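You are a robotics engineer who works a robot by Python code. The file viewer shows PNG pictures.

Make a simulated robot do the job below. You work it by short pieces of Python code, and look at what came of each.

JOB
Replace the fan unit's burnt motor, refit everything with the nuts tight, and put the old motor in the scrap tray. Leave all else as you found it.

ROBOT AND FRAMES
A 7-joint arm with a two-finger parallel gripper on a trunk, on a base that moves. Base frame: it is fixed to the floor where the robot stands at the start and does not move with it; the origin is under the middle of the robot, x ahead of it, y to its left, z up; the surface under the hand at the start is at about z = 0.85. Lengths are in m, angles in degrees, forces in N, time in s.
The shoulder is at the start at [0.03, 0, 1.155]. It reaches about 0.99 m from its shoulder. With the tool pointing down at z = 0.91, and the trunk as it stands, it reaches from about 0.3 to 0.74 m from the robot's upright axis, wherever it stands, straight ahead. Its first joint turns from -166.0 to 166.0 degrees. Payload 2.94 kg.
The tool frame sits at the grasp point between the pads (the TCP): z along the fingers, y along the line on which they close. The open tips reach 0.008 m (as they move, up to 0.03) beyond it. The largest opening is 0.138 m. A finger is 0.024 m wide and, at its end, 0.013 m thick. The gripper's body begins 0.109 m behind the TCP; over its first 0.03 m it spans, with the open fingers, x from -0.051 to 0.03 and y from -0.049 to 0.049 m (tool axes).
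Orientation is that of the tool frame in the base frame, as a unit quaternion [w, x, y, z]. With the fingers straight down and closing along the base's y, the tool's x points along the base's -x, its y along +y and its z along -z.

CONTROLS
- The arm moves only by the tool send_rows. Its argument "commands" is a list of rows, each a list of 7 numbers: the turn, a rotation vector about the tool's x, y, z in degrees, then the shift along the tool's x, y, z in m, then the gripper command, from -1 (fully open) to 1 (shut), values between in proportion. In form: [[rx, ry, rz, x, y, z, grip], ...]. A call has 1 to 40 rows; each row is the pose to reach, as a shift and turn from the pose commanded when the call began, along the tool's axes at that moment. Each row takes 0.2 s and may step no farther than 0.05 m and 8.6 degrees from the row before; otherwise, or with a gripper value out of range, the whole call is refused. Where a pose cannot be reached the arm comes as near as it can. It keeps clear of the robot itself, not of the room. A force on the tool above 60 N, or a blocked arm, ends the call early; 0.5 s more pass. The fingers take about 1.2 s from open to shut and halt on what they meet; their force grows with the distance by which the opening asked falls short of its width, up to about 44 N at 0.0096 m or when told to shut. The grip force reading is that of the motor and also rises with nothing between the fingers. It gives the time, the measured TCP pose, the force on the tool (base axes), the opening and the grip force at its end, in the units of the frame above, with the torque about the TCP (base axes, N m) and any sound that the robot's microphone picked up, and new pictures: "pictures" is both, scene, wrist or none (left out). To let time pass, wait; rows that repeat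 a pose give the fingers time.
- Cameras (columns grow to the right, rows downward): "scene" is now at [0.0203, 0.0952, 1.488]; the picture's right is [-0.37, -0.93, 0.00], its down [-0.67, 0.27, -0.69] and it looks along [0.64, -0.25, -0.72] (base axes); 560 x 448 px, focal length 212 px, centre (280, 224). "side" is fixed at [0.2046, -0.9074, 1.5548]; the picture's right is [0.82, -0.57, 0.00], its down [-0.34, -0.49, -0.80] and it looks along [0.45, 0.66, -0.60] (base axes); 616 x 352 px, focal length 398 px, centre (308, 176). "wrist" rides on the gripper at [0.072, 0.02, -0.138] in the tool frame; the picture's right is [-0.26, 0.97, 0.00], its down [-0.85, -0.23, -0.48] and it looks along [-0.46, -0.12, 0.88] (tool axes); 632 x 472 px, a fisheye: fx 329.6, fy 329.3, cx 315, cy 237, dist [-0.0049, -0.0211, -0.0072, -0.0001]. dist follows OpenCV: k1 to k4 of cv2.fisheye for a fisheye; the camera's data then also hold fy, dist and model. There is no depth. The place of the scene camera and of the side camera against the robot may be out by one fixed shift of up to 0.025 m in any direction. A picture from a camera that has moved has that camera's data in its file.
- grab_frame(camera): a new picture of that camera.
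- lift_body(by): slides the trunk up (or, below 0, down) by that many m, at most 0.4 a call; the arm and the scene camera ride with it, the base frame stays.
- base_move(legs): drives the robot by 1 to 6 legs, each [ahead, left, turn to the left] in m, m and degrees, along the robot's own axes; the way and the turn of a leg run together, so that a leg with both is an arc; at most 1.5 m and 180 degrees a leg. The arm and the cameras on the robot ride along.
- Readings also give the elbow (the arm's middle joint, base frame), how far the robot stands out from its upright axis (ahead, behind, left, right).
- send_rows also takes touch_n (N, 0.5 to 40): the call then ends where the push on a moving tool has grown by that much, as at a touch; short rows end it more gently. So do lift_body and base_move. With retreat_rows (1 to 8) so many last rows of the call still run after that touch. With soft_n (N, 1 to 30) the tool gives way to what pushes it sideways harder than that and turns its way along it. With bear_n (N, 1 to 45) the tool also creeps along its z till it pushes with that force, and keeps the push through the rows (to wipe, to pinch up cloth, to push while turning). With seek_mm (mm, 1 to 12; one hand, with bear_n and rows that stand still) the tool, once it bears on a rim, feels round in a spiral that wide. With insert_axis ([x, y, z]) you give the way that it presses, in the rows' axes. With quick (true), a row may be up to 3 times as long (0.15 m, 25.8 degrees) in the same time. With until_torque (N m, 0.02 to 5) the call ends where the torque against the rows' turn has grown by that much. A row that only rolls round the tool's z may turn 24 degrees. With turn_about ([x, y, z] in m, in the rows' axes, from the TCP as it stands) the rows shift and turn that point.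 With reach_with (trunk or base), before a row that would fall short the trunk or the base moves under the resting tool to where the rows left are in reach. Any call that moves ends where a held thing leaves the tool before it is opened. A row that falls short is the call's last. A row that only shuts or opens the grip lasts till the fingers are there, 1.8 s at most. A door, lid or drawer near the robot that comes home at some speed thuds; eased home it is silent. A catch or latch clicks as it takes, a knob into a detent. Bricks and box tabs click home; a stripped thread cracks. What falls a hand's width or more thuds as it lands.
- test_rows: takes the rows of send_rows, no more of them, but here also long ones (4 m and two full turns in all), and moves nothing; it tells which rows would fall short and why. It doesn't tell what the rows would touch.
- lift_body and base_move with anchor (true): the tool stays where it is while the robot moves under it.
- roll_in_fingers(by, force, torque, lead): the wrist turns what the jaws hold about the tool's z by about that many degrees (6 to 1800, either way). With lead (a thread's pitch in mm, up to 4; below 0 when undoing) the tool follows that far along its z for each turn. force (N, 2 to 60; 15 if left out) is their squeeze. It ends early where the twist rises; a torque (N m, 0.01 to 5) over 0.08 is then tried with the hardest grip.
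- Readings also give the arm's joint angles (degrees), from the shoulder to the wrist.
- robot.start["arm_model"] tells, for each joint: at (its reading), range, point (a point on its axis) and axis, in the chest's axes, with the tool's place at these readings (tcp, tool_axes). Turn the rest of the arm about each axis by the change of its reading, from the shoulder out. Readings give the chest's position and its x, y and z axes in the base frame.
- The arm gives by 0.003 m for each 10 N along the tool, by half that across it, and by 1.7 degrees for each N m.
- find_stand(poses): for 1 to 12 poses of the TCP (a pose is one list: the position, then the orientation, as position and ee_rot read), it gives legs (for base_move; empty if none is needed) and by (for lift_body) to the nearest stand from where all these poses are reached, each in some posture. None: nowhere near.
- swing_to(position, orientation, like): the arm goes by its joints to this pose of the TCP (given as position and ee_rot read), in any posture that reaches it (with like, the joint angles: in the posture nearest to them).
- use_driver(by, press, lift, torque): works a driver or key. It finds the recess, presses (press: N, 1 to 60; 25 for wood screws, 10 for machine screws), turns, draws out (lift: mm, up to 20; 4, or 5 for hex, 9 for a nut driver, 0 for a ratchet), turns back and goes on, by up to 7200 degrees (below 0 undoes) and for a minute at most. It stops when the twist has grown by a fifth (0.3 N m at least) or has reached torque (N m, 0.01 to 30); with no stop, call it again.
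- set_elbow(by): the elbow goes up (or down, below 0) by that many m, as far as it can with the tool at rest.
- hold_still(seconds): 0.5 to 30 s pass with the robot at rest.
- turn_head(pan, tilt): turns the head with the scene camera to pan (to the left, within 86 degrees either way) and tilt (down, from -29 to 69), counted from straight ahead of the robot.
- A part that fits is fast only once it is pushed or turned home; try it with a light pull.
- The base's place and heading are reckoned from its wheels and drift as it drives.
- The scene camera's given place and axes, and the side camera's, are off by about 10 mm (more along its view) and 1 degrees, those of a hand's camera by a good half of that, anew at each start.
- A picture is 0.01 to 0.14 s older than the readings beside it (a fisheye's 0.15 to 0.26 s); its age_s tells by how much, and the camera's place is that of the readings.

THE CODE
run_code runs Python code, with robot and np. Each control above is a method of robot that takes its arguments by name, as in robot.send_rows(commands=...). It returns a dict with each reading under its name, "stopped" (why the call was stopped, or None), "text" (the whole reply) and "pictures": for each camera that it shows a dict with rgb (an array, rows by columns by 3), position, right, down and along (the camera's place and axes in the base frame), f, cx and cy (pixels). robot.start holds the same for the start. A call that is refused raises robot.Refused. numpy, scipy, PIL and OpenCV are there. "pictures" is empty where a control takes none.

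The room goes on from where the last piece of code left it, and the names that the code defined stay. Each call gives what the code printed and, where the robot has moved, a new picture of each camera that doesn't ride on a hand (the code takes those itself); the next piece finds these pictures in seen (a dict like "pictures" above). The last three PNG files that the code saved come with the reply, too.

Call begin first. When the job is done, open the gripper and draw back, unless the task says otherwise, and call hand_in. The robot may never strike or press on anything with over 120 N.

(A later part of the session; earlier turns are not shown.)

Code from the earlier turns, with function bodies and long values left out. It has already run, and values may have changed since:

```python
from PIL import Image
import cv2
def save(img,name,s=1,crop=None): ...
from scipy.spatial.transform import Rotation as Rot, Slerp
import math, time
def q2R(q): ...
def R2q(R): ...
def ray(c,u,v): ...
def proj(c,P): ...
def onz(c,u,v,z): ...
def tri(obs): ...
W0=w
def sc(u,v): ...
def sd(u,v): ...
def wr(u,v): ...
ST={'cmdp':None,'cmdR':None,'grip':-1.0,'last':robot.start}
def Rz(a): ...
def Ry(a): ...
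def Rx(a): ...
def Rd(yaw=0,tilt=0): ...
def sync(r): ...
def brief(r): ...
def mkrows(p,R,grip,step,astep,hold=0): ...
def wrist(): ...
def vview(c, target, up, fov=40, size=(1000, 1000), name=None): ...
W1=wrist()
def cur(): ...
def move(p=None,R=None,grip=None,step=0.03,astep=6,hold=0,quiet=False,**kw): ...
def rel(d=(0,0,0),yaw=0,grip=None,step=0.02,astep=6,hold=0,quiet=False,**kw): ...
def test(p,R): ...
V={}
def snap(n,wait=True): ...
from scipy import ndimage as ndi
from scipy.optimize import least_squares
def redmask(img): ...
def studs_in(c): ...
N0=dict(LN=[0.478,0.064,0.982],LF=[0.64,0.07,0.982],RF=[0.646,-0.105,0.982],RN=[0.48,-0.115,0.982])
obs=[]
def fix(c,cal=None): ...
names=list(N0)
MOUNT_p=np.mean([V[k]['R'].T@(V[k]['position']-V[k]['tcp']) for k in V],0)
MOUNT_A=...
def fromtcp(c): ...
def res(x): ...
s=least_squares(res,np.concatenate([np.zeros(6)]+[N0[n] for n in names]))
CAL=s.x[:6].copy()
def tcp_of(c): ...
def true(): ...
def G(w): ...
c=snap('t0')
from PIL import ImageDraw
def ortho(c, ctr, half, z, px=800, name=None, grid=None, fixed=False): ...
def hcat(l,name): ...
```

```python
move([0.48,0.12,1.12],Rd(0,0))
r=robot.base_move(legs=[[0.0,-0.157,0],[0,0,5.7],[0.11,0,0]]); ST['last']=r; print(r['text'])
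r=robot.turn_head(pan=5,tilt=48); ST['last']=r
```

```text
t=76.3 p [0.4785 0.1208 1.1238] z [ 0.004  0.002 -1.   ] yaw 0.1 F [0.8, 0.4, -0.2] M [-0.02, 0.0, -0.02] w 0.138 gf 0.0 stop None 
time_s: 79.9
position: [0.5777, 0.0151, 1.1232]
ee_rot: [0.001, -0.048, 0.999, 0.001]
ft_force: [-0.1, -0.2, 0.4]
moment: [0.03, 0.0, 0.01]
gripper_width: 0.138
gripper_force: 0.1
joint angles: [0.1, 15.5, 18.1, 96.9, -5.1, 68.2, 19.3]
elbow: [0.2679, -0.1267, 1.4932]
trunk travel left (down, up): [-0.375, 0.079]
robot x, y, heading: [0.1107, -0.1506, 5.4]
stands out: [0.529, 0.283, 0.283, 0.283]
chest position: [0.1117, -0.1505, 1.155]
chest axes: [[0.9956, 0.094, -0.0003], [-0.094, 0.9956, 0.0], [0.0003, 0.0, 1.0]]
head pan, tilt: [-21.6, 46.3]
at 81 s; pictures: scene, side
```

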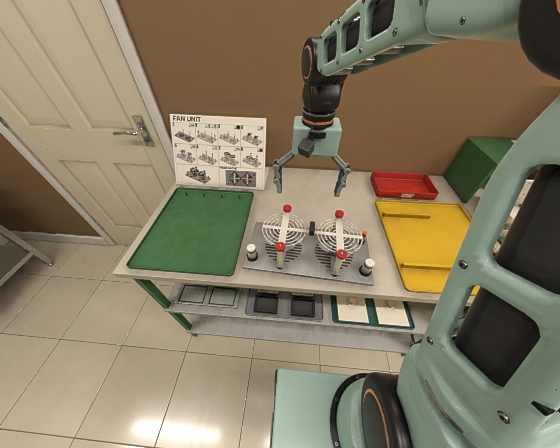

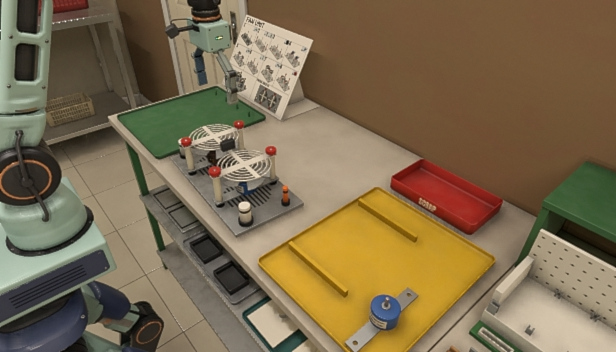

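```python
VA=dict(V); obsA=list(obs); V={}
def cur():
    return true()
def go(p,R=None,grip=None,tol=0.0004,**kw):
    if R is None: R=cur()[1]
    r=move(p,R,grip,quiet=True,**kw)
    for i in range(2):
        if r['stopped']: break
        q,Rq=cur()
        if np.linalg.norm(q-p)<tol and np.degrees(Rot.from_matrix(Rq.T@R).magnitude())<0.25: break
        r=move(p,R,quiet=True,hold=1)
    br(r); return r
def br(r=None):
    r=r or ST['last']; p,R=cur()
    print('t=%.1f'%r['time_s'],'p',p,'z',R[:,2].round(3),'yaw %.1f'%np.degrees(np.arctan2(-R[0,1],R[1,1])),'F',r.get('mean force',r['ft_force']),'M',r['moment'],'w',r['gripper_width'],'gf',r['gripper_force'],'j7',r['joint angles'][6],'stop',r['stopped'], [ (k,r[k]) for k in r if 'sound' in k or 'heard' in k])
brief=br
def snap(n,wait=True):
    if wait: ST['last']=robot.hold_still(seconds=0.5)
    c=wrist(); c['tcp'],c['R']=np.array(ST['last']['position']),q2R(ST['last']['ee_rot']); V[n]=c; return c
for n,(p,R) in dict(A=([0.57,0.0,1.08],Rd(10,0)),B=([0.58,-0.02,1.08],Rd(90,0)),C=([0.58,-0.02,1.09],Rd(160,0)),D=([0.58,0.0,1.09],Rd(50,0)),E=([0.57,0.02,1.09],Rd(-45,0)),F=([0.56,0.01,1.09],Rd(-100,0)),G=([0.56,0.0,1.09],Rd(-10,0)),H=([0.55,0.0,1.08],Rd(10,18))).items():
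    move(p,R,quiet=True); snap(n)
obs=[]
for k,c in V.items():
    s=studs_in(c)
    for n,P in zip(names,[[0.489,0.0738,0.98],[0.6524,0.0813,0.98],[0.66,-0.094,0.98],[0.4967,-0.101,0.98]]):
        uv=proj(fix(c),P)
        if not s: continue
        d=[np.hypot(a[0]-uv[0],a[1]-uv[1]) for a in s]; j=np.argmin(d)
        if d[j]<25: obs.append((k,n,s[j][0],s[j][1]))
print(len(obs))
allV=list(VA.values())+list(V.values())
MOUNT_p=np.mean([c['R'].T@(c['position']-c['tcp']) for c in allV],0)
MOUNT_A=Rot.from_matrix([c['R'].T@np.stack([c['right'],c['down'],c['along']],1) for c in allV]).mean().as_matrix()
print(MOUNT_p,MOUNT_A)
def res(x):
    cams={k:fix(c,x[:6]) for k,c in {**VA,**V}.items()}
    return np.concatenate([proj(cams[k],x[6+3*names.index(n):9+3*names.index(n)])-[u,v] for k,n,u,v in obsA]+[proj(cams[k],x[18+3*names.index(n):21+3*names.index(n)])-[u,v] for k,n,u,v in obs])
s=least_squares(res,np.concatenate([CAL]+[N0[n] for n in names]*2),loss='soft_l1')
print(np.degrees(s.x[:3]),s.x[3:6],MOUNT_A@s.x[3:6],'\n',s.x[6:].reshape(-1,3),'rms',np.sqrt(np.mean(s.fun**2)))
for o,e in zip(obsA+obs,s.fun.reshape(-1,2)): print(o[0],o[1],e.round(1),end='; ')
CAL=s.x[:6].copy(); STUD={n:s.x[18+3*i:21+3*i].copy() for i,n in enumerate(names)}
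```

```text
27
[ 0.0722  0.0198 -0.1383] [[-0.2622 -0.8487 -0.4593]
 [ 0.965  -0.2308 -0.1244]
 [-0.0005 -0.4759  0.8795]]
[-0.2054  0.7026 -0.2617] [ 0.0011 -0.0048  0.0191] [-0.005  -0.0002  0.0191] 
 [[ 0.4887  0.0738  0.9785]
 [ 0.6525  0.0818  0.9771]
 [ 0.6604 -0.0944  0.9773]
 [ 0.4968 -0.1016  0.9784]
 [ 0.49    0.0716  0.9779]
 [ 0.6542  0.0787  0.9773]
 [ 0.6615 -0.0975  0.9777]
 [ 0.4975 -0.1044  0.9778]] rms 0.5569016556534695
a LN [-0.3 -0.2]; a LF [-0.1 -0.5]; a RF [-0.1 -0.3]; a RN [-0.2  0.1]; b LN [0. 0.]; b LF [ 0.2 -0. ]; b RF [-0.1 -0.4]; b RN [-0.1  0. ]; c LN [ 0.6 -0. ]; c LF [ 0.2 -0.3]; c RF [ 0.1 -0.3]; c RN [ 0.5 -0.1]; d LN [0.4 0.5]; d LF [0.2 0.2]; d RF [0.  0.2]; d RN [0.3 0.5]; e LN [ 0.2 -0. ]; e RN [ 0.3 -0. ]; f LN [0.2 1. ]; f LF [-0.   0.4]; f RF [-0.2  0.1]; f RN [0.1 0.1]; g LN [0.3 0.2]; g LF [0.2 0.4]; g RF [-0.1  0.5]; g RN [-0.1  0.7]; h LN [1.2 0.5]; h LF [ 0.7 -0.4]; h RN [1.3 0.3]; i LN [ 0.3 -0.7]; i RN [ 0.2 -0.8]; A LN [0.6 0.2]; A LF [-0.1 -0.1]; A RF [ 0.3 -0.1]; A RN [ 0.7 -0.7]; B LN [-0.1 -0.2]; B LF [ 0.1 -0.3]; B RF [-0.3 -0. ]; B RN [-0.3 -0.2]; C LN [-0.4  0.7]; C LF [-0.9  0.6]; C RF [-0.6  0.4]; D LN [-2.  -0.9]; D LF [-2.  -0.9]; D RF [-2.  -0.7]; E LN [-0.3 -1.5]; E LF [ 0.2 -0.7]; E RF [-0.4  0. ]; F LN [-0.2  0.2]; F LF [-0.1  0.1]; F RN [-0.3  0.1]; G LN [ 0.4 -0. ]; G LF [ 0.1 -0.1]; G RF [0.5 0. ]; G RN [ 0.4 -0.2]; H LN [-1.   0.5]; H LF [-0.2  0.8]; H RN [-0.7  0.6];
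at 107 s; pictures: scene, side
```

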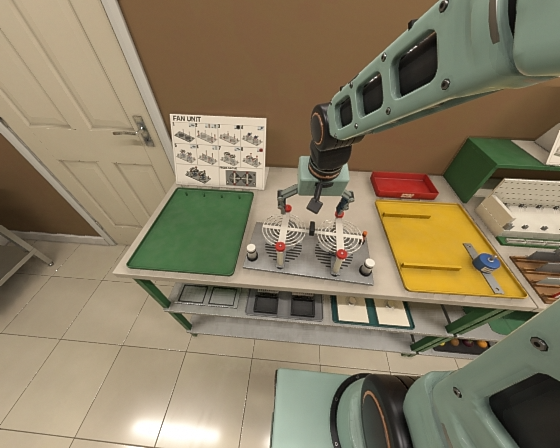

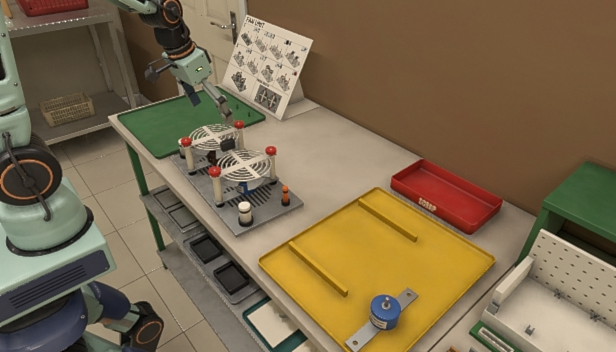

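```python
move([0.57,0.0,1.08],Rd(10,0),quiet=True)
def raw(d=(0,0,0),rot=(0,0,0),n=1,hold=1,**kw):
    rows=[[float(x) for x in list(np.array(rot)*i/n)+list(np.array(d)*i/n)+[ST['grip']]] for i in range(1,n+1)]
    rows+= [rows[-1]]*hold
    r=robot.send_rows(commands=rows,**kw); ST['last']=r; return r
L=[]
for i in range(8):
    raw((0.004,0,0)); raw((-0.004,0,0),hold=2)
    c=snap('tmp'); s_=studs_in(c)
    uv=[min(s_,key=lambda a:np.hypot(*(np.array(a[:2])-proj(fix(c),STUD[n]))))[:2] for n in names]
    p,R=tcp_of(c)
    print(c['tcp'],p,R[:2,2],np.mean(uv,0).round(2),(np.mean([proj(fix(c),STUD[n]) for n in names],0)-np.mean(uv,0)).round(2),ST['last']['chest position'])
```

```text
[ 0.5719 -0.0007  1.0804] [ 0.5722 -0.0008  1.0812] [ 0.0016 -0.0031] [296.4  172.75] [-0.03 -1.05] [0.1142, -0.1506, 1.1539]
[ 0.5726 -0.0016  1.0817] [ 0.5717 -0.0016  1.0815] [ 0.0015 -0.0009] [296.61 172.67] [ 0.44 -0.59] [0.1142, -0.1506, 1.1539]
[ 0.5719 -0.0016  1.0813] [ 0.5717 -0.0004  1.0797] [ 0.0031 -0.0026] [296.35 173.28] [-0.67 -0.67] [0.1142, -0.1506, 1.1539]
[ 0.5731 -0.0015  1.0812] [ 0.5724 -0.0017  1.0797] [ 0.0015 -0.0023] [295.98 172.16] [ 1.15 -0.32] [0.1142, -0.1506, 1.1539]
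[ 0.5725 -0.0015  1.0812] [ 0.571  -0.0012  1.0804] [ 0.0021 -0.002 ] [296.33 173.62] [ 0.44 -0.43] [0.1142, -0.1506, 1.1539]
[ 0.5716 -0.0012  1.0802] [ 0.5713 -0.0011  1.0803] [ 0.0021 -0.002 ] [296.18 173.31] [ 0.43 -0.42] [0.1142, -0.1506, 1.1539]
[ 0.5716 -0.0015  1.0803] [ 0.5712 -0.0011  1.0802] [ 0.0021 -0.002 ] [296.22 173.54] [ 0.4 -0.5] [0.1142, -0.1506, 1.1539]
[ 0.5723 -0.0016  1.0798] [ 0.5711 -0.0014  1.0804] [ 0.0021 -0.002 ] [296.57 173.48] [ 0.42 -0.43] [0.1142, -0.1506, 1.1539]
at 122 s; pictures: scene, side
```

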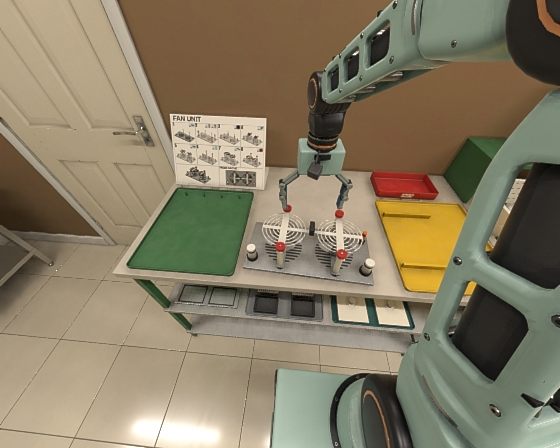

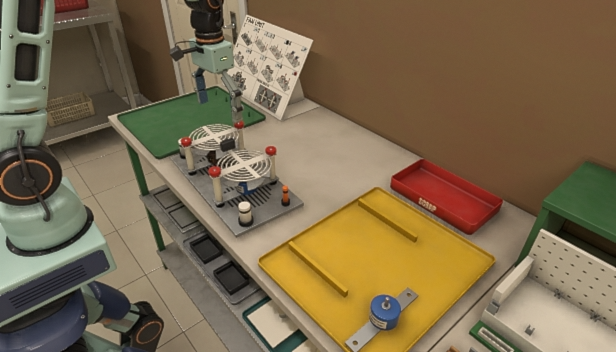

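```python
def cur():
    p1,R1=true(); r=ST['last']; p2=np.array(r['position'],float); R2=q2R(r['ee_rot'])
    return (p1+p2)/2,Rot.from_matrix([R1,R2]).mean().as_matrix()
def go(p,R=None,grip=None,tol=0.0008,**kw):
    p=np.array(p,float)
    if R is None: R=cur()[1]
    kw.setdefault('hold',1)
    r=move(p,R,grip,quiet=True,**kw)
    for i in range(2):
        if r['stopped']: break
        q,Rq=cur()
        if np.linalg.norm(q-p)<tol and np.degrees(Rot.from_matrix(Rq.T@R).magnitude())<0.3: break
        r=move(q+(p-q)*(1 if np.linalg.norm(q-p)>0.002 else 0.7),R,quiet=True,hold=1)
    br(r); return r
def snap(n,wait=True):
    if wait: ST['last']=robot.hold_still(seconds=0.5)
    c=dict(wrist()); p,R=cur(); c['tcp'],c['R']=p,R
    c['position']=p+R@MOUNT_p; c['right'],c['down'],c['along']=(R@MOUNT_A).T
    c['w']=ST['last']['gripper_width']; V[n]=c; return c
P=STUD['LN']
go([P[0],P[1],1.03],Rd(2.5),grip=G(0.05))
c=snap('n1'); save(c,'a.png',2)
vview(fix(c),P,[0,0,1],25,(900,900),'b.png')
hcat([ortho(c,P,0.03,z,600,None,0.01) for z in (0.977,0.965)],'c.png')
```

```text
t=125.0 p [0.4897 0.0719 1.0305] z [ 0.002  0.001 -1.   ] yaw 2.8 F [0.1, -0.3, 0.0] M [0.02, -0.01, -0.01] w 0.0499 gf 0.1 j7 34.0 stop None []
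at 126 s; pictures: scene, side, a.png, b.png, c.png
```

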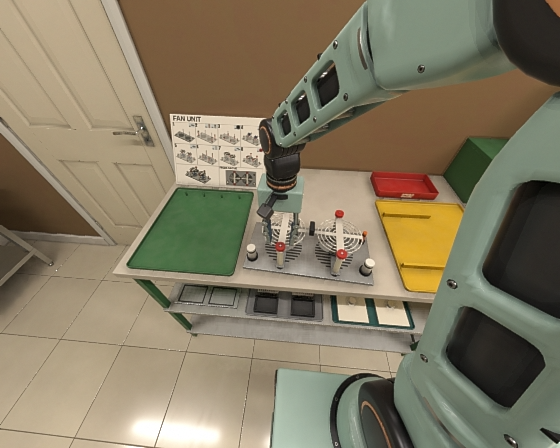

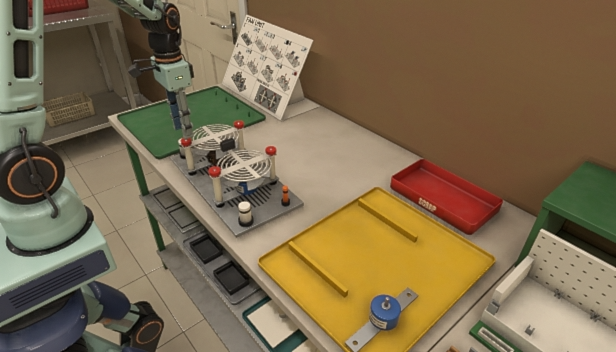

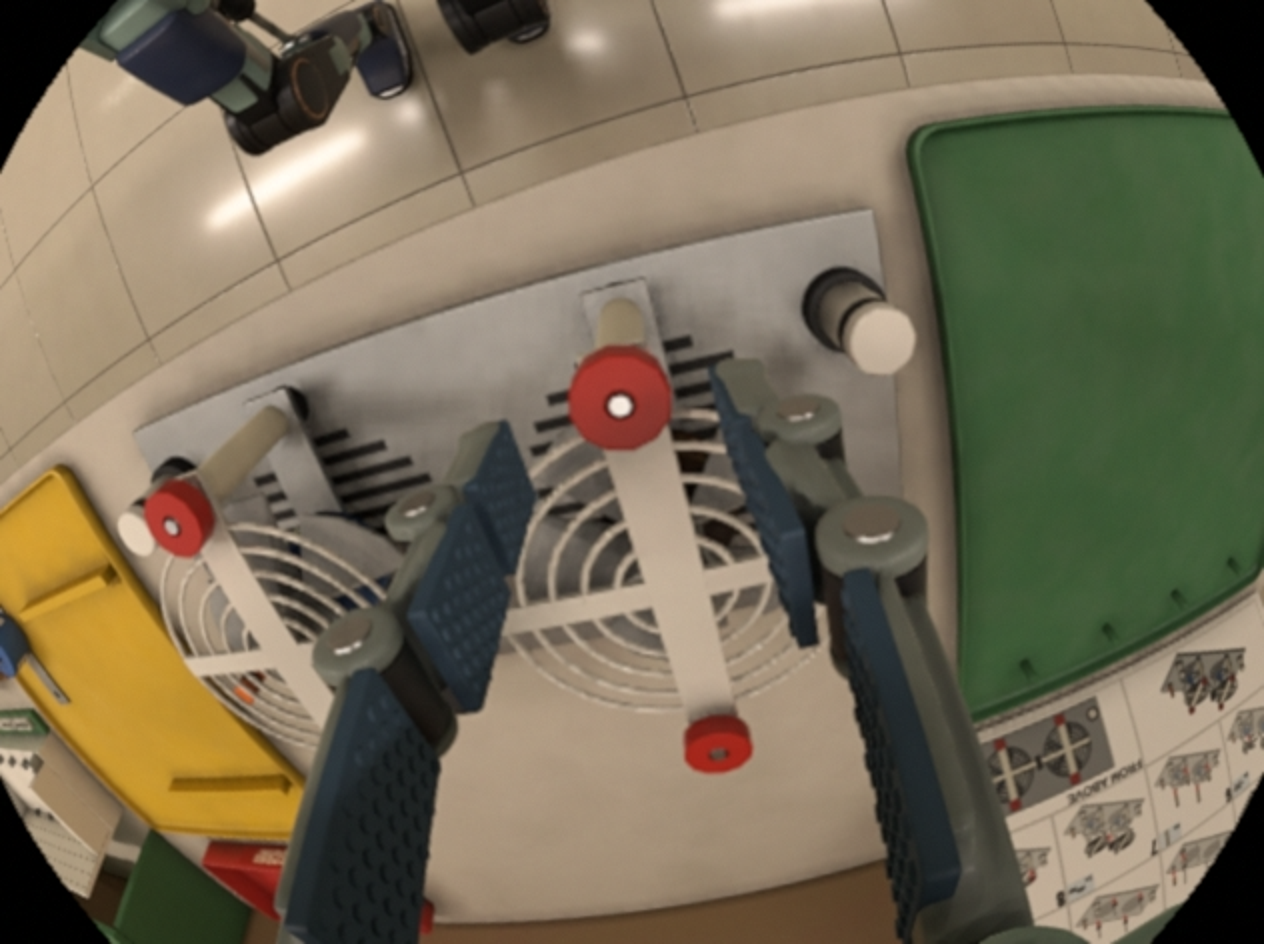

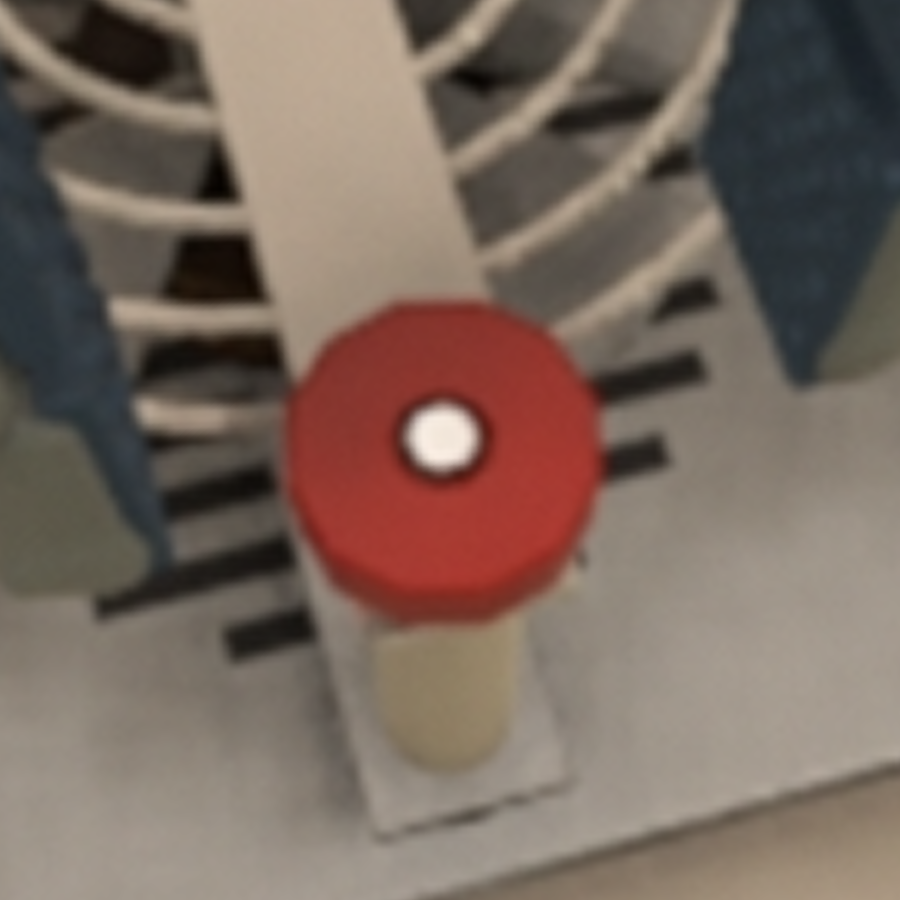

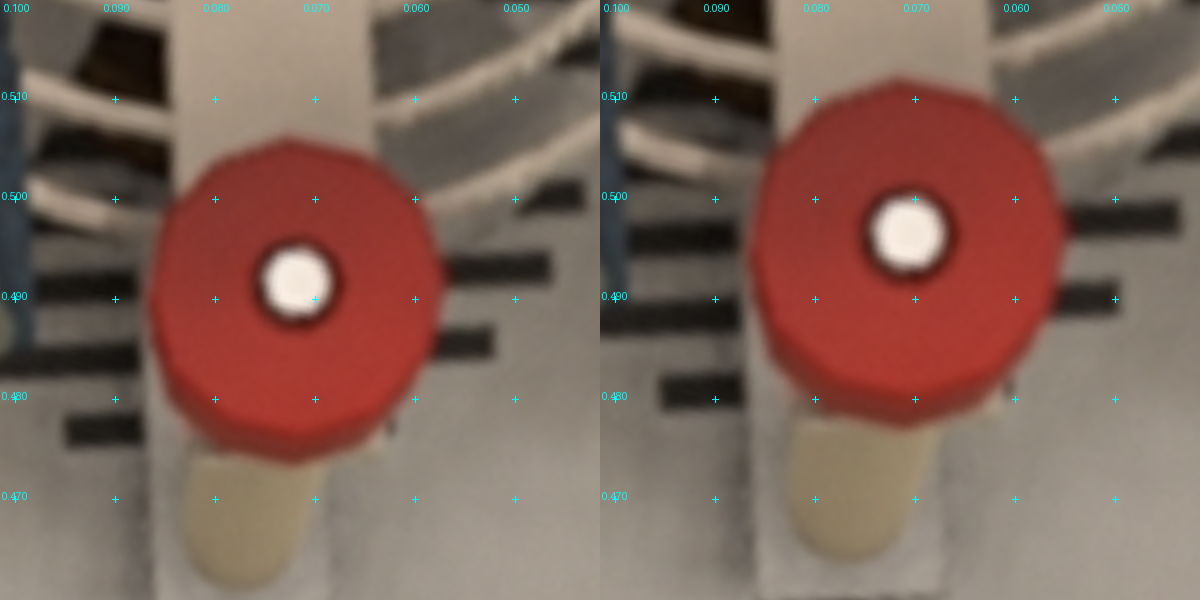

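```python
def touch(dz=-0.03,n=2.5,step=0.0008):
    r=rel([0,0,dz],step=step,touch_n=n,quiet=True)
    st=r['stopped']
    r=robot.hold_still(seconds=0.6); ST['last']=r
    p,R=cur(); print('touch',p,'F',r['mean force'],'M',r['moment'],'w',r['gripper_width'],'|',(st or 'NO TOUCH')[:40]); return p
go([P[0],P[1],1.018],Rd(2.5),grip=G(0.016),hold=4)
touch(-0.02)
rel([0,0,0.02],quiet=True)
go([0.57,0.075,1.03],Rd(92.5),grip=G(0.03))
go([0.57,0.075,1.008])
touch(-0.02)
rel([0,0,0.03],quiet=True)
go([P[0],P[1],1.03],Rd(2.5),grip=G(0.045))
```

```text
t=127.8 p [0.4893 0.0717 1.0172] z [ 0.003  0.001 -1.   ] yaw 2.7 F [-1.4, 0.4, -0.6] M [0.04, 0.01, 0.0] w 0.0164 gf 0.2 j7 34.5 stop None []
touch [0.489  0.0724 1.0062] F [-0.29, -0.04, 0.0] M [-0.01, 0.0, 0.03] w 0.0159 | stopped in row 14: the force on the tool
t=136.9 p [0.5717 0.0761 1.0303] z [ 0.006 -0.004 -1.   ] yaw 92.5 F [-0.3, 0.4, 0.2] M [0.0, 0.04, 0.01] w 0.0304 gf 0.1 j7 -52.2 stop None []
t=138.2 p [0.5697 0.0751 1.0081] z [ 0.007 -0.003 -1.   ] yaw 92.5 F [-0.2, 0.0, 0.5] M [0.0, -0.02, 0.01] w 0.0302 gf 0.4 j7 -51.3 stop None []
touch [0.5691 0.0763 0.9924] F [-0.02, -0.11, 0.56] M [-0.01, 0.0, 0.0] w 0.0299 | stopped in row 25: the force on the tool
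t=149.9 p [0.4897 0.0716 1.0307] z [-0.001 -0.    -1.   ] yaw 2.1 F [-0.8, 0.2, 0.1] M [0.03, 0.02, -0.02] w 0.0452 gf 0.2 j7 34.1 stop None []
at 150 s; pictures: scene, side
```

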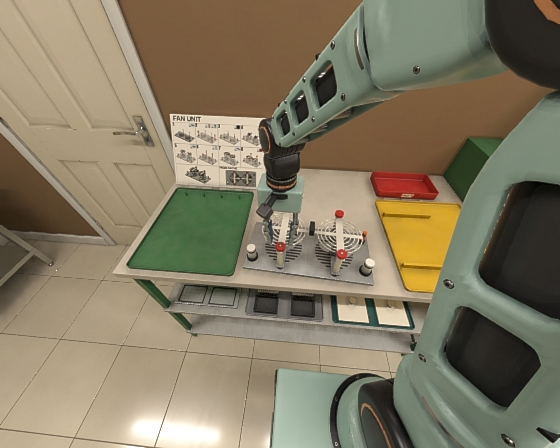

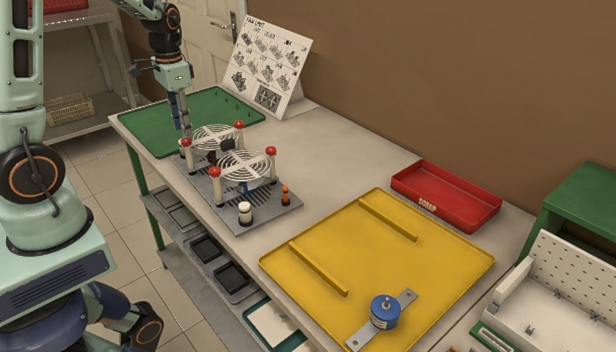

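```python
ZN=0.9955
go([P[0],P[1],1.02],Rd(-42.5),grip=G(0.045))
go([P[0],P[1],ZN],Rd(-42.5),step=0.005)
def grip(g,hold=1,show=True):
    ST['grip']=g; r=raw(hold=0); 
    r=robot.hold_still(seconds=0.5); ST['last']=r
    if show: br(r)
    return r
grip(G(0.031)); grip(1)
save(snap('g1'),'a.png',2)
for i in range(8):
    r=raw(rot=(0,0,-3),hold=1); br(r)
```

```text
t=151.8 p [0.4901 0.071  1.0201] z [ 0.004 -0.    -1.   ] yaw -42.4 F [0.4, -1.5, -1.0] M [-0.01, -0.02, 0.0] w 0.0452 gf 0.0 j7 76.9 stop None []
t=154.5 p [0.4899 0.0721 0.9942] z [-0.005 -0.001 -1.   ] yaw -42.6 F [-0.8, 0.4, -0.6] M [-0.01, 0.01, -0.02] w 0.0452 gf 0.1 j7 77.5 stop None []
t=155.6 p [0.4907 0.0722 0.9941] z [-0.003  0.    -1.   ] yaw -42.6 F [0.65, 0.71, -0.65] M [0.03, 0.01, 0.02] w 0.0313 gf 0.6 j7 77.3 stop None []
t=156.9 p [0.4911 0.0727 0.994 ] z [-0.002  0.    -1.   ] yaw -42.7 F [2.19, 1.14, 0.05] M [0.0, 0.01, -0.01] w 0.0299 gf 44.2 j7 77.4 stop None []
t=157.9 p [0.4906 0.0722 0.9937] z [-0.004  0.    -1.   ] yaw -39.9 F [1.5, 2.0, -0.1] M [0.01, 0.0, -0.11] w 0.0299 gf 43.7 j7 74.6 stop None []
t=158.5 p [0.4913 0.0721 0.9939] z [-0.003  0.001 -1.   ] yaw -36.7 F [2.6, 1.5, -0.4] M [-0.02, 0.05, -0.07] w 0.0299 gf 44.2 j7 71.8 stop None []
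t=159.1 p [0.4907 0.0726 0.9936] z [-0.002  0.001 -1.   ] yaw -33.7 F [2.5, 0.8, 0.2] M [0.01, 0.03, -0.08] w 0.0299 gf 43.9 j7 69.1 stop None []
t=159.6 p [0.4903 0.0723 0.9936] z [-0.001  0.001 -1.   ] yaw -30.8 F [2.9, 1.1, -1.1] M [0.03, -0.01, -0.1] w 0.0299 gf 43.6 j7 66.3 stop None []
t=160.2 p [0.4911 0.0725 0.9942] z [-0.001  0.001 -1.   ] yaw -27.6 F [0.5, 0.5, -0.2] M [0.0, -0.03, -0.11] w 0.0299 gf 43.6 j7 63.4 stop None []
t=160.8 p [0.491  0.0725 0.9943] z [ 0.     0.002 -1.   ] yaw -24.7 F [2.0, 2.8, -0.4] M [-0.07, 0.02, -0.09] w 0.0299 gf 44.0 j7 60.5 stop None []
t=161.2 p [0.4908 0.0717 0.9945] z [-0.     0.002 -1.   ] yaw -21.7 F [1.9, 2.3, 0.5] M [-0.03, 0.0, -0.05] w 0.0299 gf 43.9 j7 57.7 stop None []
t=161.7 p [0.4906 0.0713 0.9936] z [ 0.001  0.001 -1.   ] yaw -18.7 F [1.5, 3.5, 0.0] M [0.03, 0.05, -0.08] w 0.0299 gf 43.8 j7 55.0 stop None []
at 162 s; pictures: scene, side, a.png
```

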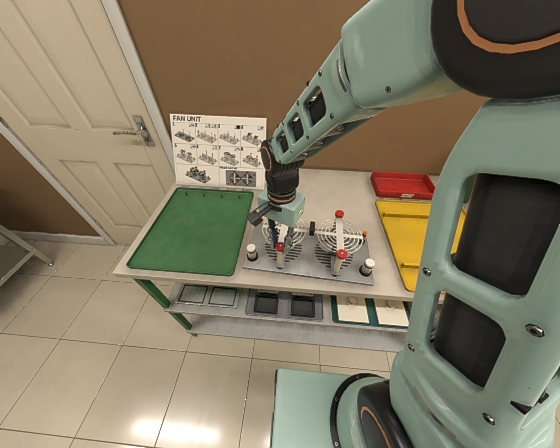

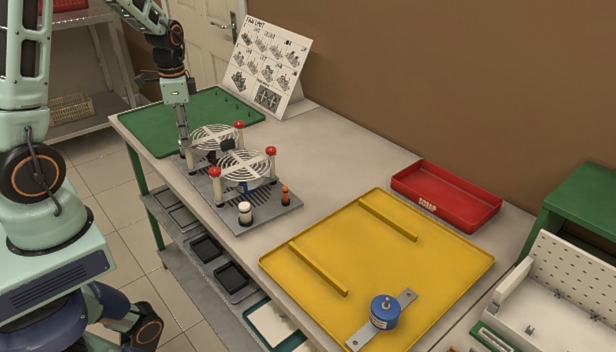

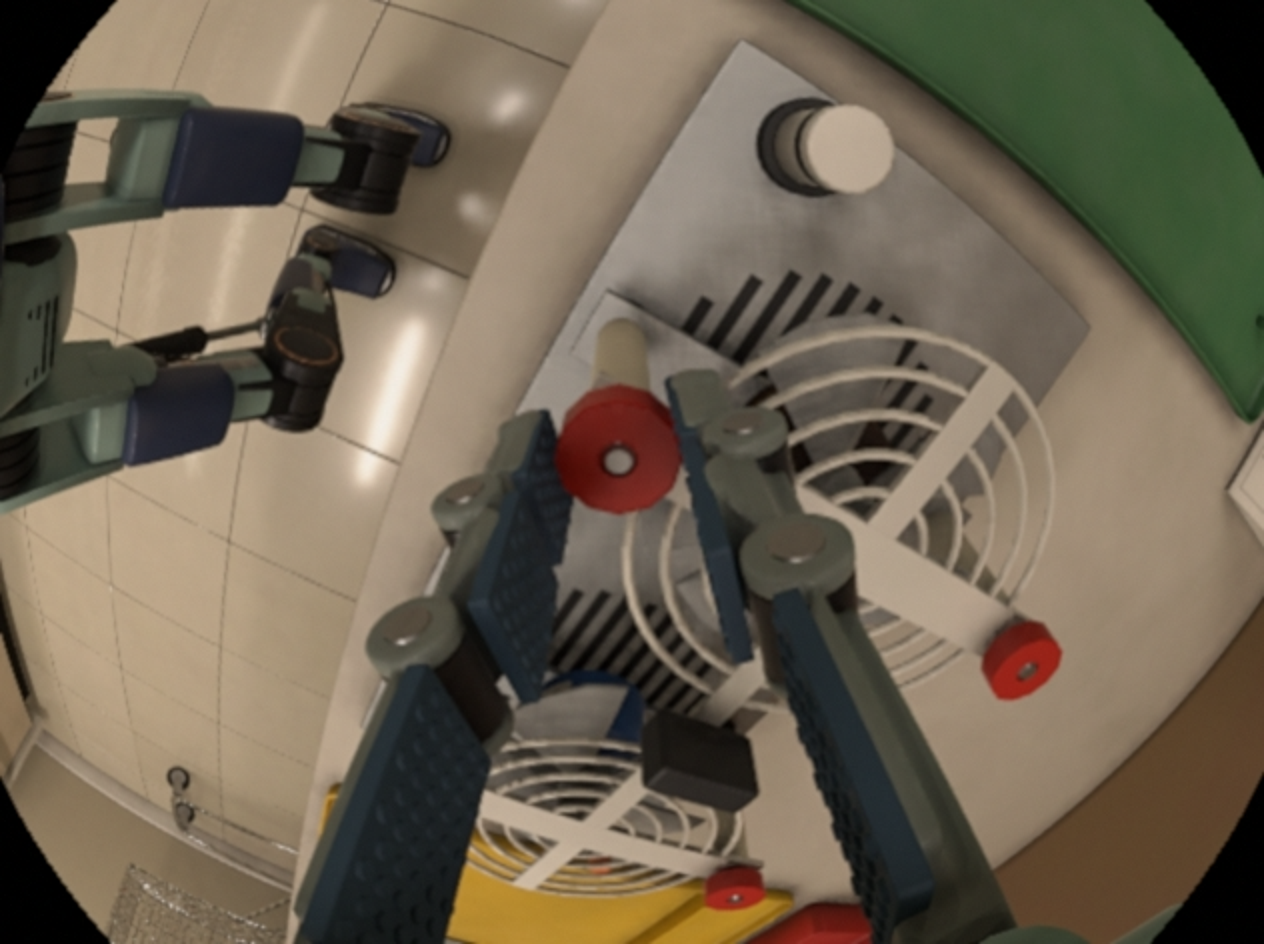

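```python
ims=[]
def crop(c,s=4,box=(250,170,370,280)): return cv2.resize(c['rgb'][box[1]:box[3],box[0]:box[2]],None,fx=s,fy=s,interpolation=cv2.INTER_CUBIC)
ims.append(crop(V['g1'])); ims.append(crop(snap('g2')))
for i in range(10):
    r=raw(rot=(0,0,-20),n=2,hold=3); br(r)
ims.append(crop(snap('g3')))
hcat(ims,'a.png')
```

```text
t=163.3 p [0.4903 0.0722 0.9942] z [ 0.002  0.004 -1.   ] yaw 1.4 F [2.04, 3.02, 0.01] M [-0.05, 0.02, 0.04] w 0.0299 gf 43.9 j7 36.1 stop None []
t=164.4 p [0.4908 0.0718 0.9935] z [ 0.001  0.003 -1.   ] yaw 21.8 F [0.16, 2.76, 0.19] M [0.01, -0.01, -0.02] w 0.0299 gf 43.4 j7 17.1 stop None []
t=165.5 p [0.4914 0.0711 0.9942] z [ 0.001  0.004 -1.   ] yaw 41.7 F [-0.04, 1.14, 0.38] M [0.03, -0.02, -0.02] w 0.0299 gf 43.7 j7 -1.4 stop None []
t=166.6 p [0.4915 0.0718 0.9948] z [-0.001  0.006 -1.   ] yaw 61.8 F [0.16, -0.01, -0.12] M [0.0, 0.05, 0.04] w 0.0299 gf 43.5 j7 -19.9 stop None []
t=167.7 p [0.4914 0.072  0.9944] z [-0.003  0.003 -1.   ] yaw 81.6 F [0.34, -0.1, 0.37] M [0.0, -0.03, 0.05] w 0.0299 gf 43.3 j7 -38.1 stop None []
t=168.8 p [0.4925 0.0707 0.9949] z [-0.003  0.002 -1.   ] yaw 101.7 F [2.54, 0.4, 0.05] M [-0.01, 0.04, 0.0] w 0.0299 gf 43.9 j7 -55.4 stop None []
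t=169.9 p [0.4921 0.0714 0.9949] z [-0.004  0.001 -1.   ] yaw 121.8 F [2.39, 2.58, 0.43] M [-0.01, 0.02, 0.04] w 0.0299 gf 43.4 j7 -73.4 stop None []
t=171.0 p [0.4917 0.0712 0.9948] z [-0.005  0.001 -1.   ] yaw 141.7 F [1.77, 2.21, -0.17] M [0.0, 0.02, 0.02] w 0.0299 gf 43.8 j7 -91.0 stop None []
t=172.1 p [0.4923 0.0709 0.9946] z [-0.004  0.    -1.   ] yaw 161.7 F [2.29, 3.16, -0.04] M [-0.01, 0.06, -0.06] w 0.0299 gf 44.0 j7 -108.3 stop None []
t=173.2 p [0.4912 0.0718 0.9949] z [ 0.001  0.001 -1.   ] yaw -178.3 F [4.08, 3.06, 0.24] M [-0.07, -0.08, -0.02] w 0.0299 gf 43.9 j7 -125.4 stop None []
at 174 s; pictures: scene, side, a.png
```

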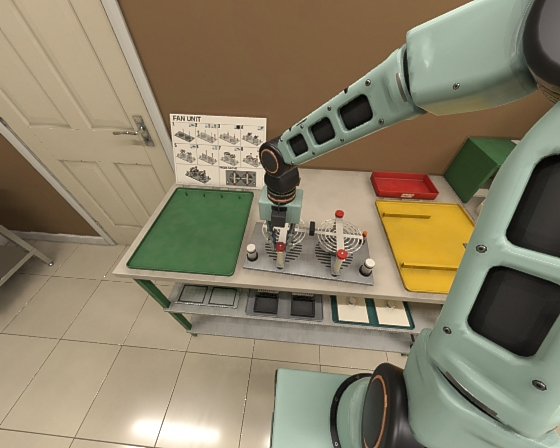

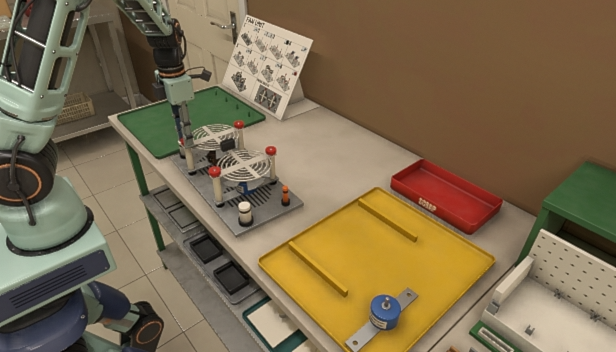

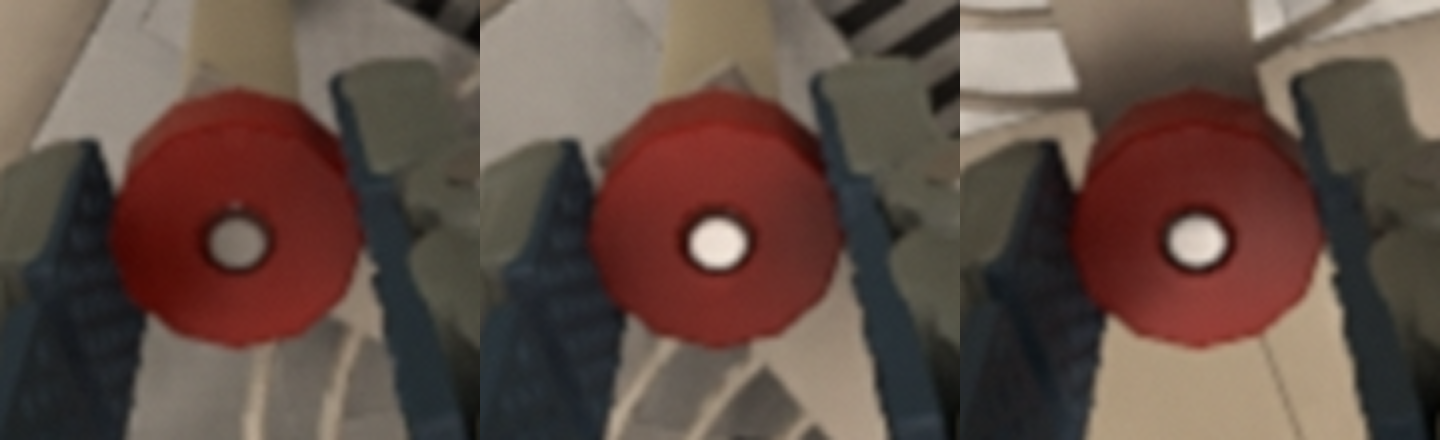

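```python
grip(G(0.04))
raw(rot=(0,0,160),n=8,hold=1)
go([0.4912,0.0718,0.9955],Rd(20))
r=robot.roll_in_fingers(by=-720,force=15,lead=-1.25); ST['last']=r; print(r['text'])
ims=[crop(V['g1']),crop(snap('g4'))]; br()
hcat(ims,'a.png')
```

```text
t=175.2 p [0.4912 0.0718 0.9949] z [ 0.003  0.002 -1.   ] yaw -178.2 F [0.05, -0.23, 0.04] M [0.01, -0.06, 0.01] w 0.0402 gf 0.1 j7 -125.4 stop None []
t=179.1 p [0.4917 0.0722 0.996 ] z [-0.     0.002 -1.   ] yaw 20.0 F [-0.1, 0.1, 0.5] M [-0.01, -0.01, -0.05] w 0.0402 gf 0.0 j7 18.9 stop None []
time_s: 225.1
position: [0.4915, 0.0726, 0.9985]
ee_rot: [0.004, 0.984, 0.179, 0.002]
ft_force: [-1.1, 0.9, 0.3]
mean force: [-0.07, 0.0, 0.0]
moment: [-0.02, 0.01, -0.02]
gripper_width: 0.0419
gripper_force: 0.2
joint angles: [20.9, 27.1, 57.8, 117.4, -30.1, 51.5, -141.5]
elbow: [0.3223, -0.1689, 1.4658]
trunk travel left (down, up): [-0.374, 0.08]
robot x, y, heading: [0.1123, -0.148, 5.5]
stands out: [0.495, 0.283, 0.283, 0.283]
chest position: [0.1129, -0.1513, 1.1537]
chest axes: [[0.9956, 0.094, 0.0], [-0.094, 0.9956, 0.0], [0.0, 0.0, 1.0]]
head pan, tilt: [4.9, 48.0]
fingers rolled: -720.0
strokes: 5
t=225.6 p [0.4907 0.0723 0.9984] z [ 0.006 -0.007 -1.   ] yaw -159.4 F [-0.22, -0.07, -0.02] M [0.04, -0.03, -0.01] w 0.0421 gf 0.1 j7 -141.5 stop None []
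at 226 s; pictures: scene, side, a.png
```

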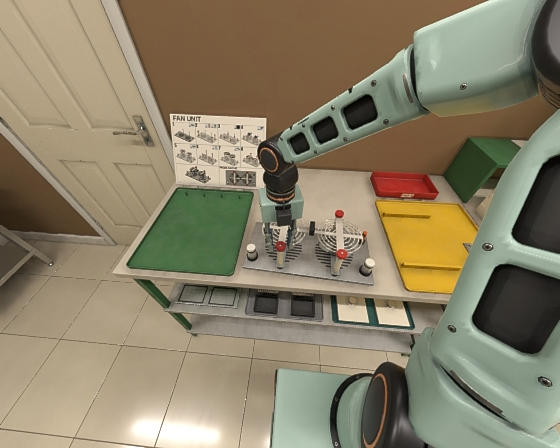

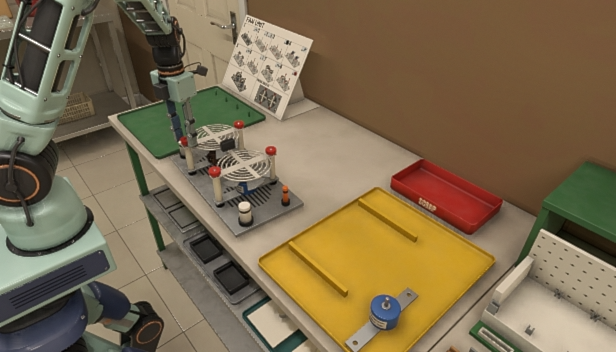

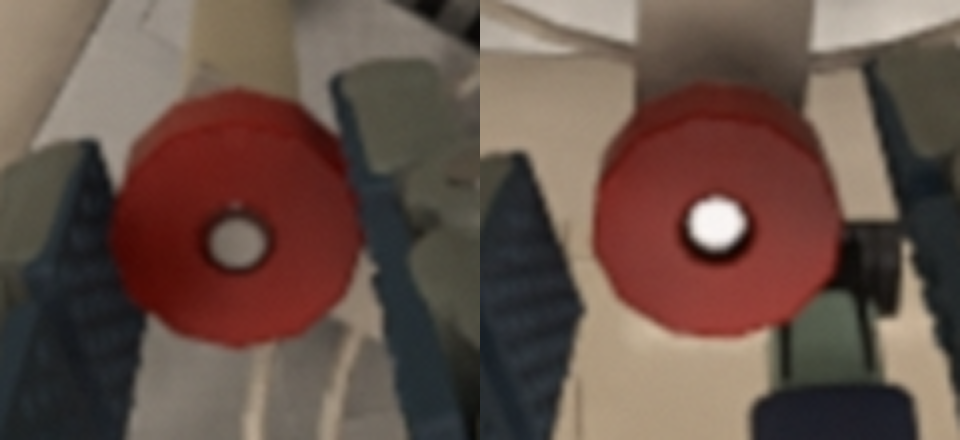

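```python
t0=time.time()
r=robot.roll_in_fingers(by=-1440,force=15,lead=-1.0); ST['last']=r; print(r['text'])
ims=[crop(V['g1']),crop(V['g4']),crop(snap('g5'))]; br()
hcat(ims,'a.png'); print(time.time()-t0)
```

```text
time_s: 264.5
position: [0.4926, 0.0716, 1.0052]
ee_rot: [0.001, 0.86, 0.51, 0.003]
ft_force: [-0.6, -0.1, -0.2]
moment: [0.03, -0.02, 0.02]
gripper_width: 0.0278
gripper_force: 43.6
joint angles: [31.9, 39.3, 76.0, 117.1, -45.0, 60.6, -169.5]
elbow: [0.368, -0.2209, 1.4276]
trunk travel left (down, up): [-0.373, 0.08]
robot x, y, heading: [0.1123, -0.148, 5.5]
stands out: [0.477, 0.283, 0.283, 0.283]
chest position: [0.1128, -0.1501, 1.153]
chest axes: [[0.9956, 0.094, 0.0], [-0.094, 0.9956, 0.0], [0.0, 0.0, 1.0]]
head pan, tilt: [4.9, 48.0]
fingers rolled: -580.0
strokes: 4
stopped: it has come off its thread and is still held
t=265.0 p [0.4915 0.0716 1.0052] z [ 0.006  0.002 -1.   ] yaw -118.8 F [-0.05, 0.15, 0.12] M [0.02, -0.01, 0.0] w 0.0278 gf 44.0 j7 -169.6 stop None []
68.3228166103363
at 265 s; pictures: scene, side, a.png
```

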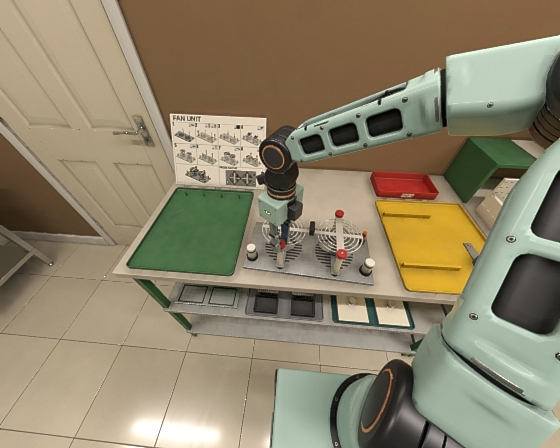

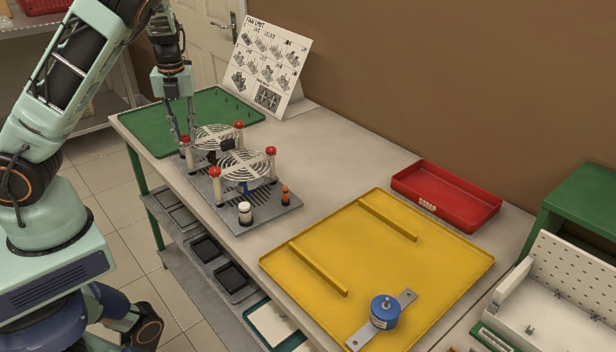

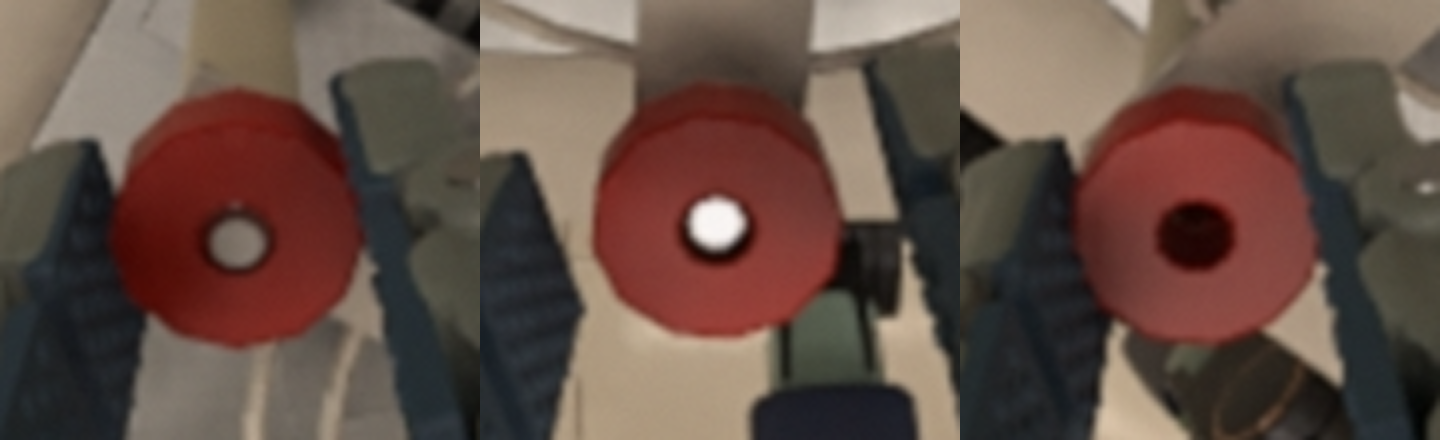

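```python
ST['grip']=1
r=raw((0,0,-0.03),n=10); br(r)
def yaw_of():
    R=cur()[1]; return np.degrees(np.arctan2(-R[0,1],R[1,1]))
def unwind(target,show=False):
    # roll about the tool z to yaw target, choosing the way that leaves joint 7 nearest zero
    y=yaw_of(); j7=ST['last']['joint angles'][6]
    cands=[target+360*k-y for k in (-1,0,1)]
    d=min(cands,key=lambda d:abs(j7-d))
    n=max(1,int(np.ceil(abs(d)/15)))
    r=raw(rot=(0,0,-d),n=n)
    if show: br(r)
rel([0,0,0.03],quiet=True); unwind(30,True); print(ST['last']['joint angles'])
PARK={'LN':[0.48,0.28],'LF':[0.475,0.345],'RN':[0.47,0.41],'RF':[0.535,0.39]}
def putnut(n):
    x,y=PARK[n]
    move([x,y,1.06],Rd(30),quiet=True)
    go([x,y,0.897],Rd(30))
    p=touch(-0.02,2.0,0.0007); PARK[n]=list(p)
    grip(G(0.045),show=False)
    c=snap('park'+n)
    rel([0,0,0.05],quiet=True); return c
c=putnut('LN'); save(c,'a.png',2)
```

```text
t=267.2 p [0.4918 0.0718 1.0346] z [ 0.003  0.002 -1.   ] yaw -118.9 F [0.0, -0.2, 0.2] M [0.01, -0.01, 0.01] w 0.0278 gf 43.8 j7 -166.7 stop None []
t=271.5 p [0.4914 0.0712 1.0652] z [ 0.002  0.    -1.   ] yaw 30.3 F [-0.6, 0.2, 0.1] M [0.0, -0.01, -0.01] w 0.0278 gf 43.9 j7 13.6 stop None []
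[14.0, 14.6, 46.5, 112.6, -12.6, 57.8, 13.6]
t=276.2 p [0.4792 0.2808 0.8977] z [-0.002  0.    -1.   ] yaw 30.2 F [0.2, 0.1, 0.0] M [0.02, 0.02, -0.01] w 0.0278 gf 44.0 j7 45.5 stop None []
touch [0.4794 0.2808 0.8861] F [-0.01, 0.15, 0.2] M [0.01, -0.02, -0.01] w 0.0278 | stopped in row 18: the force on the tool
at 284 s; pictures: scene, side, a.png
```

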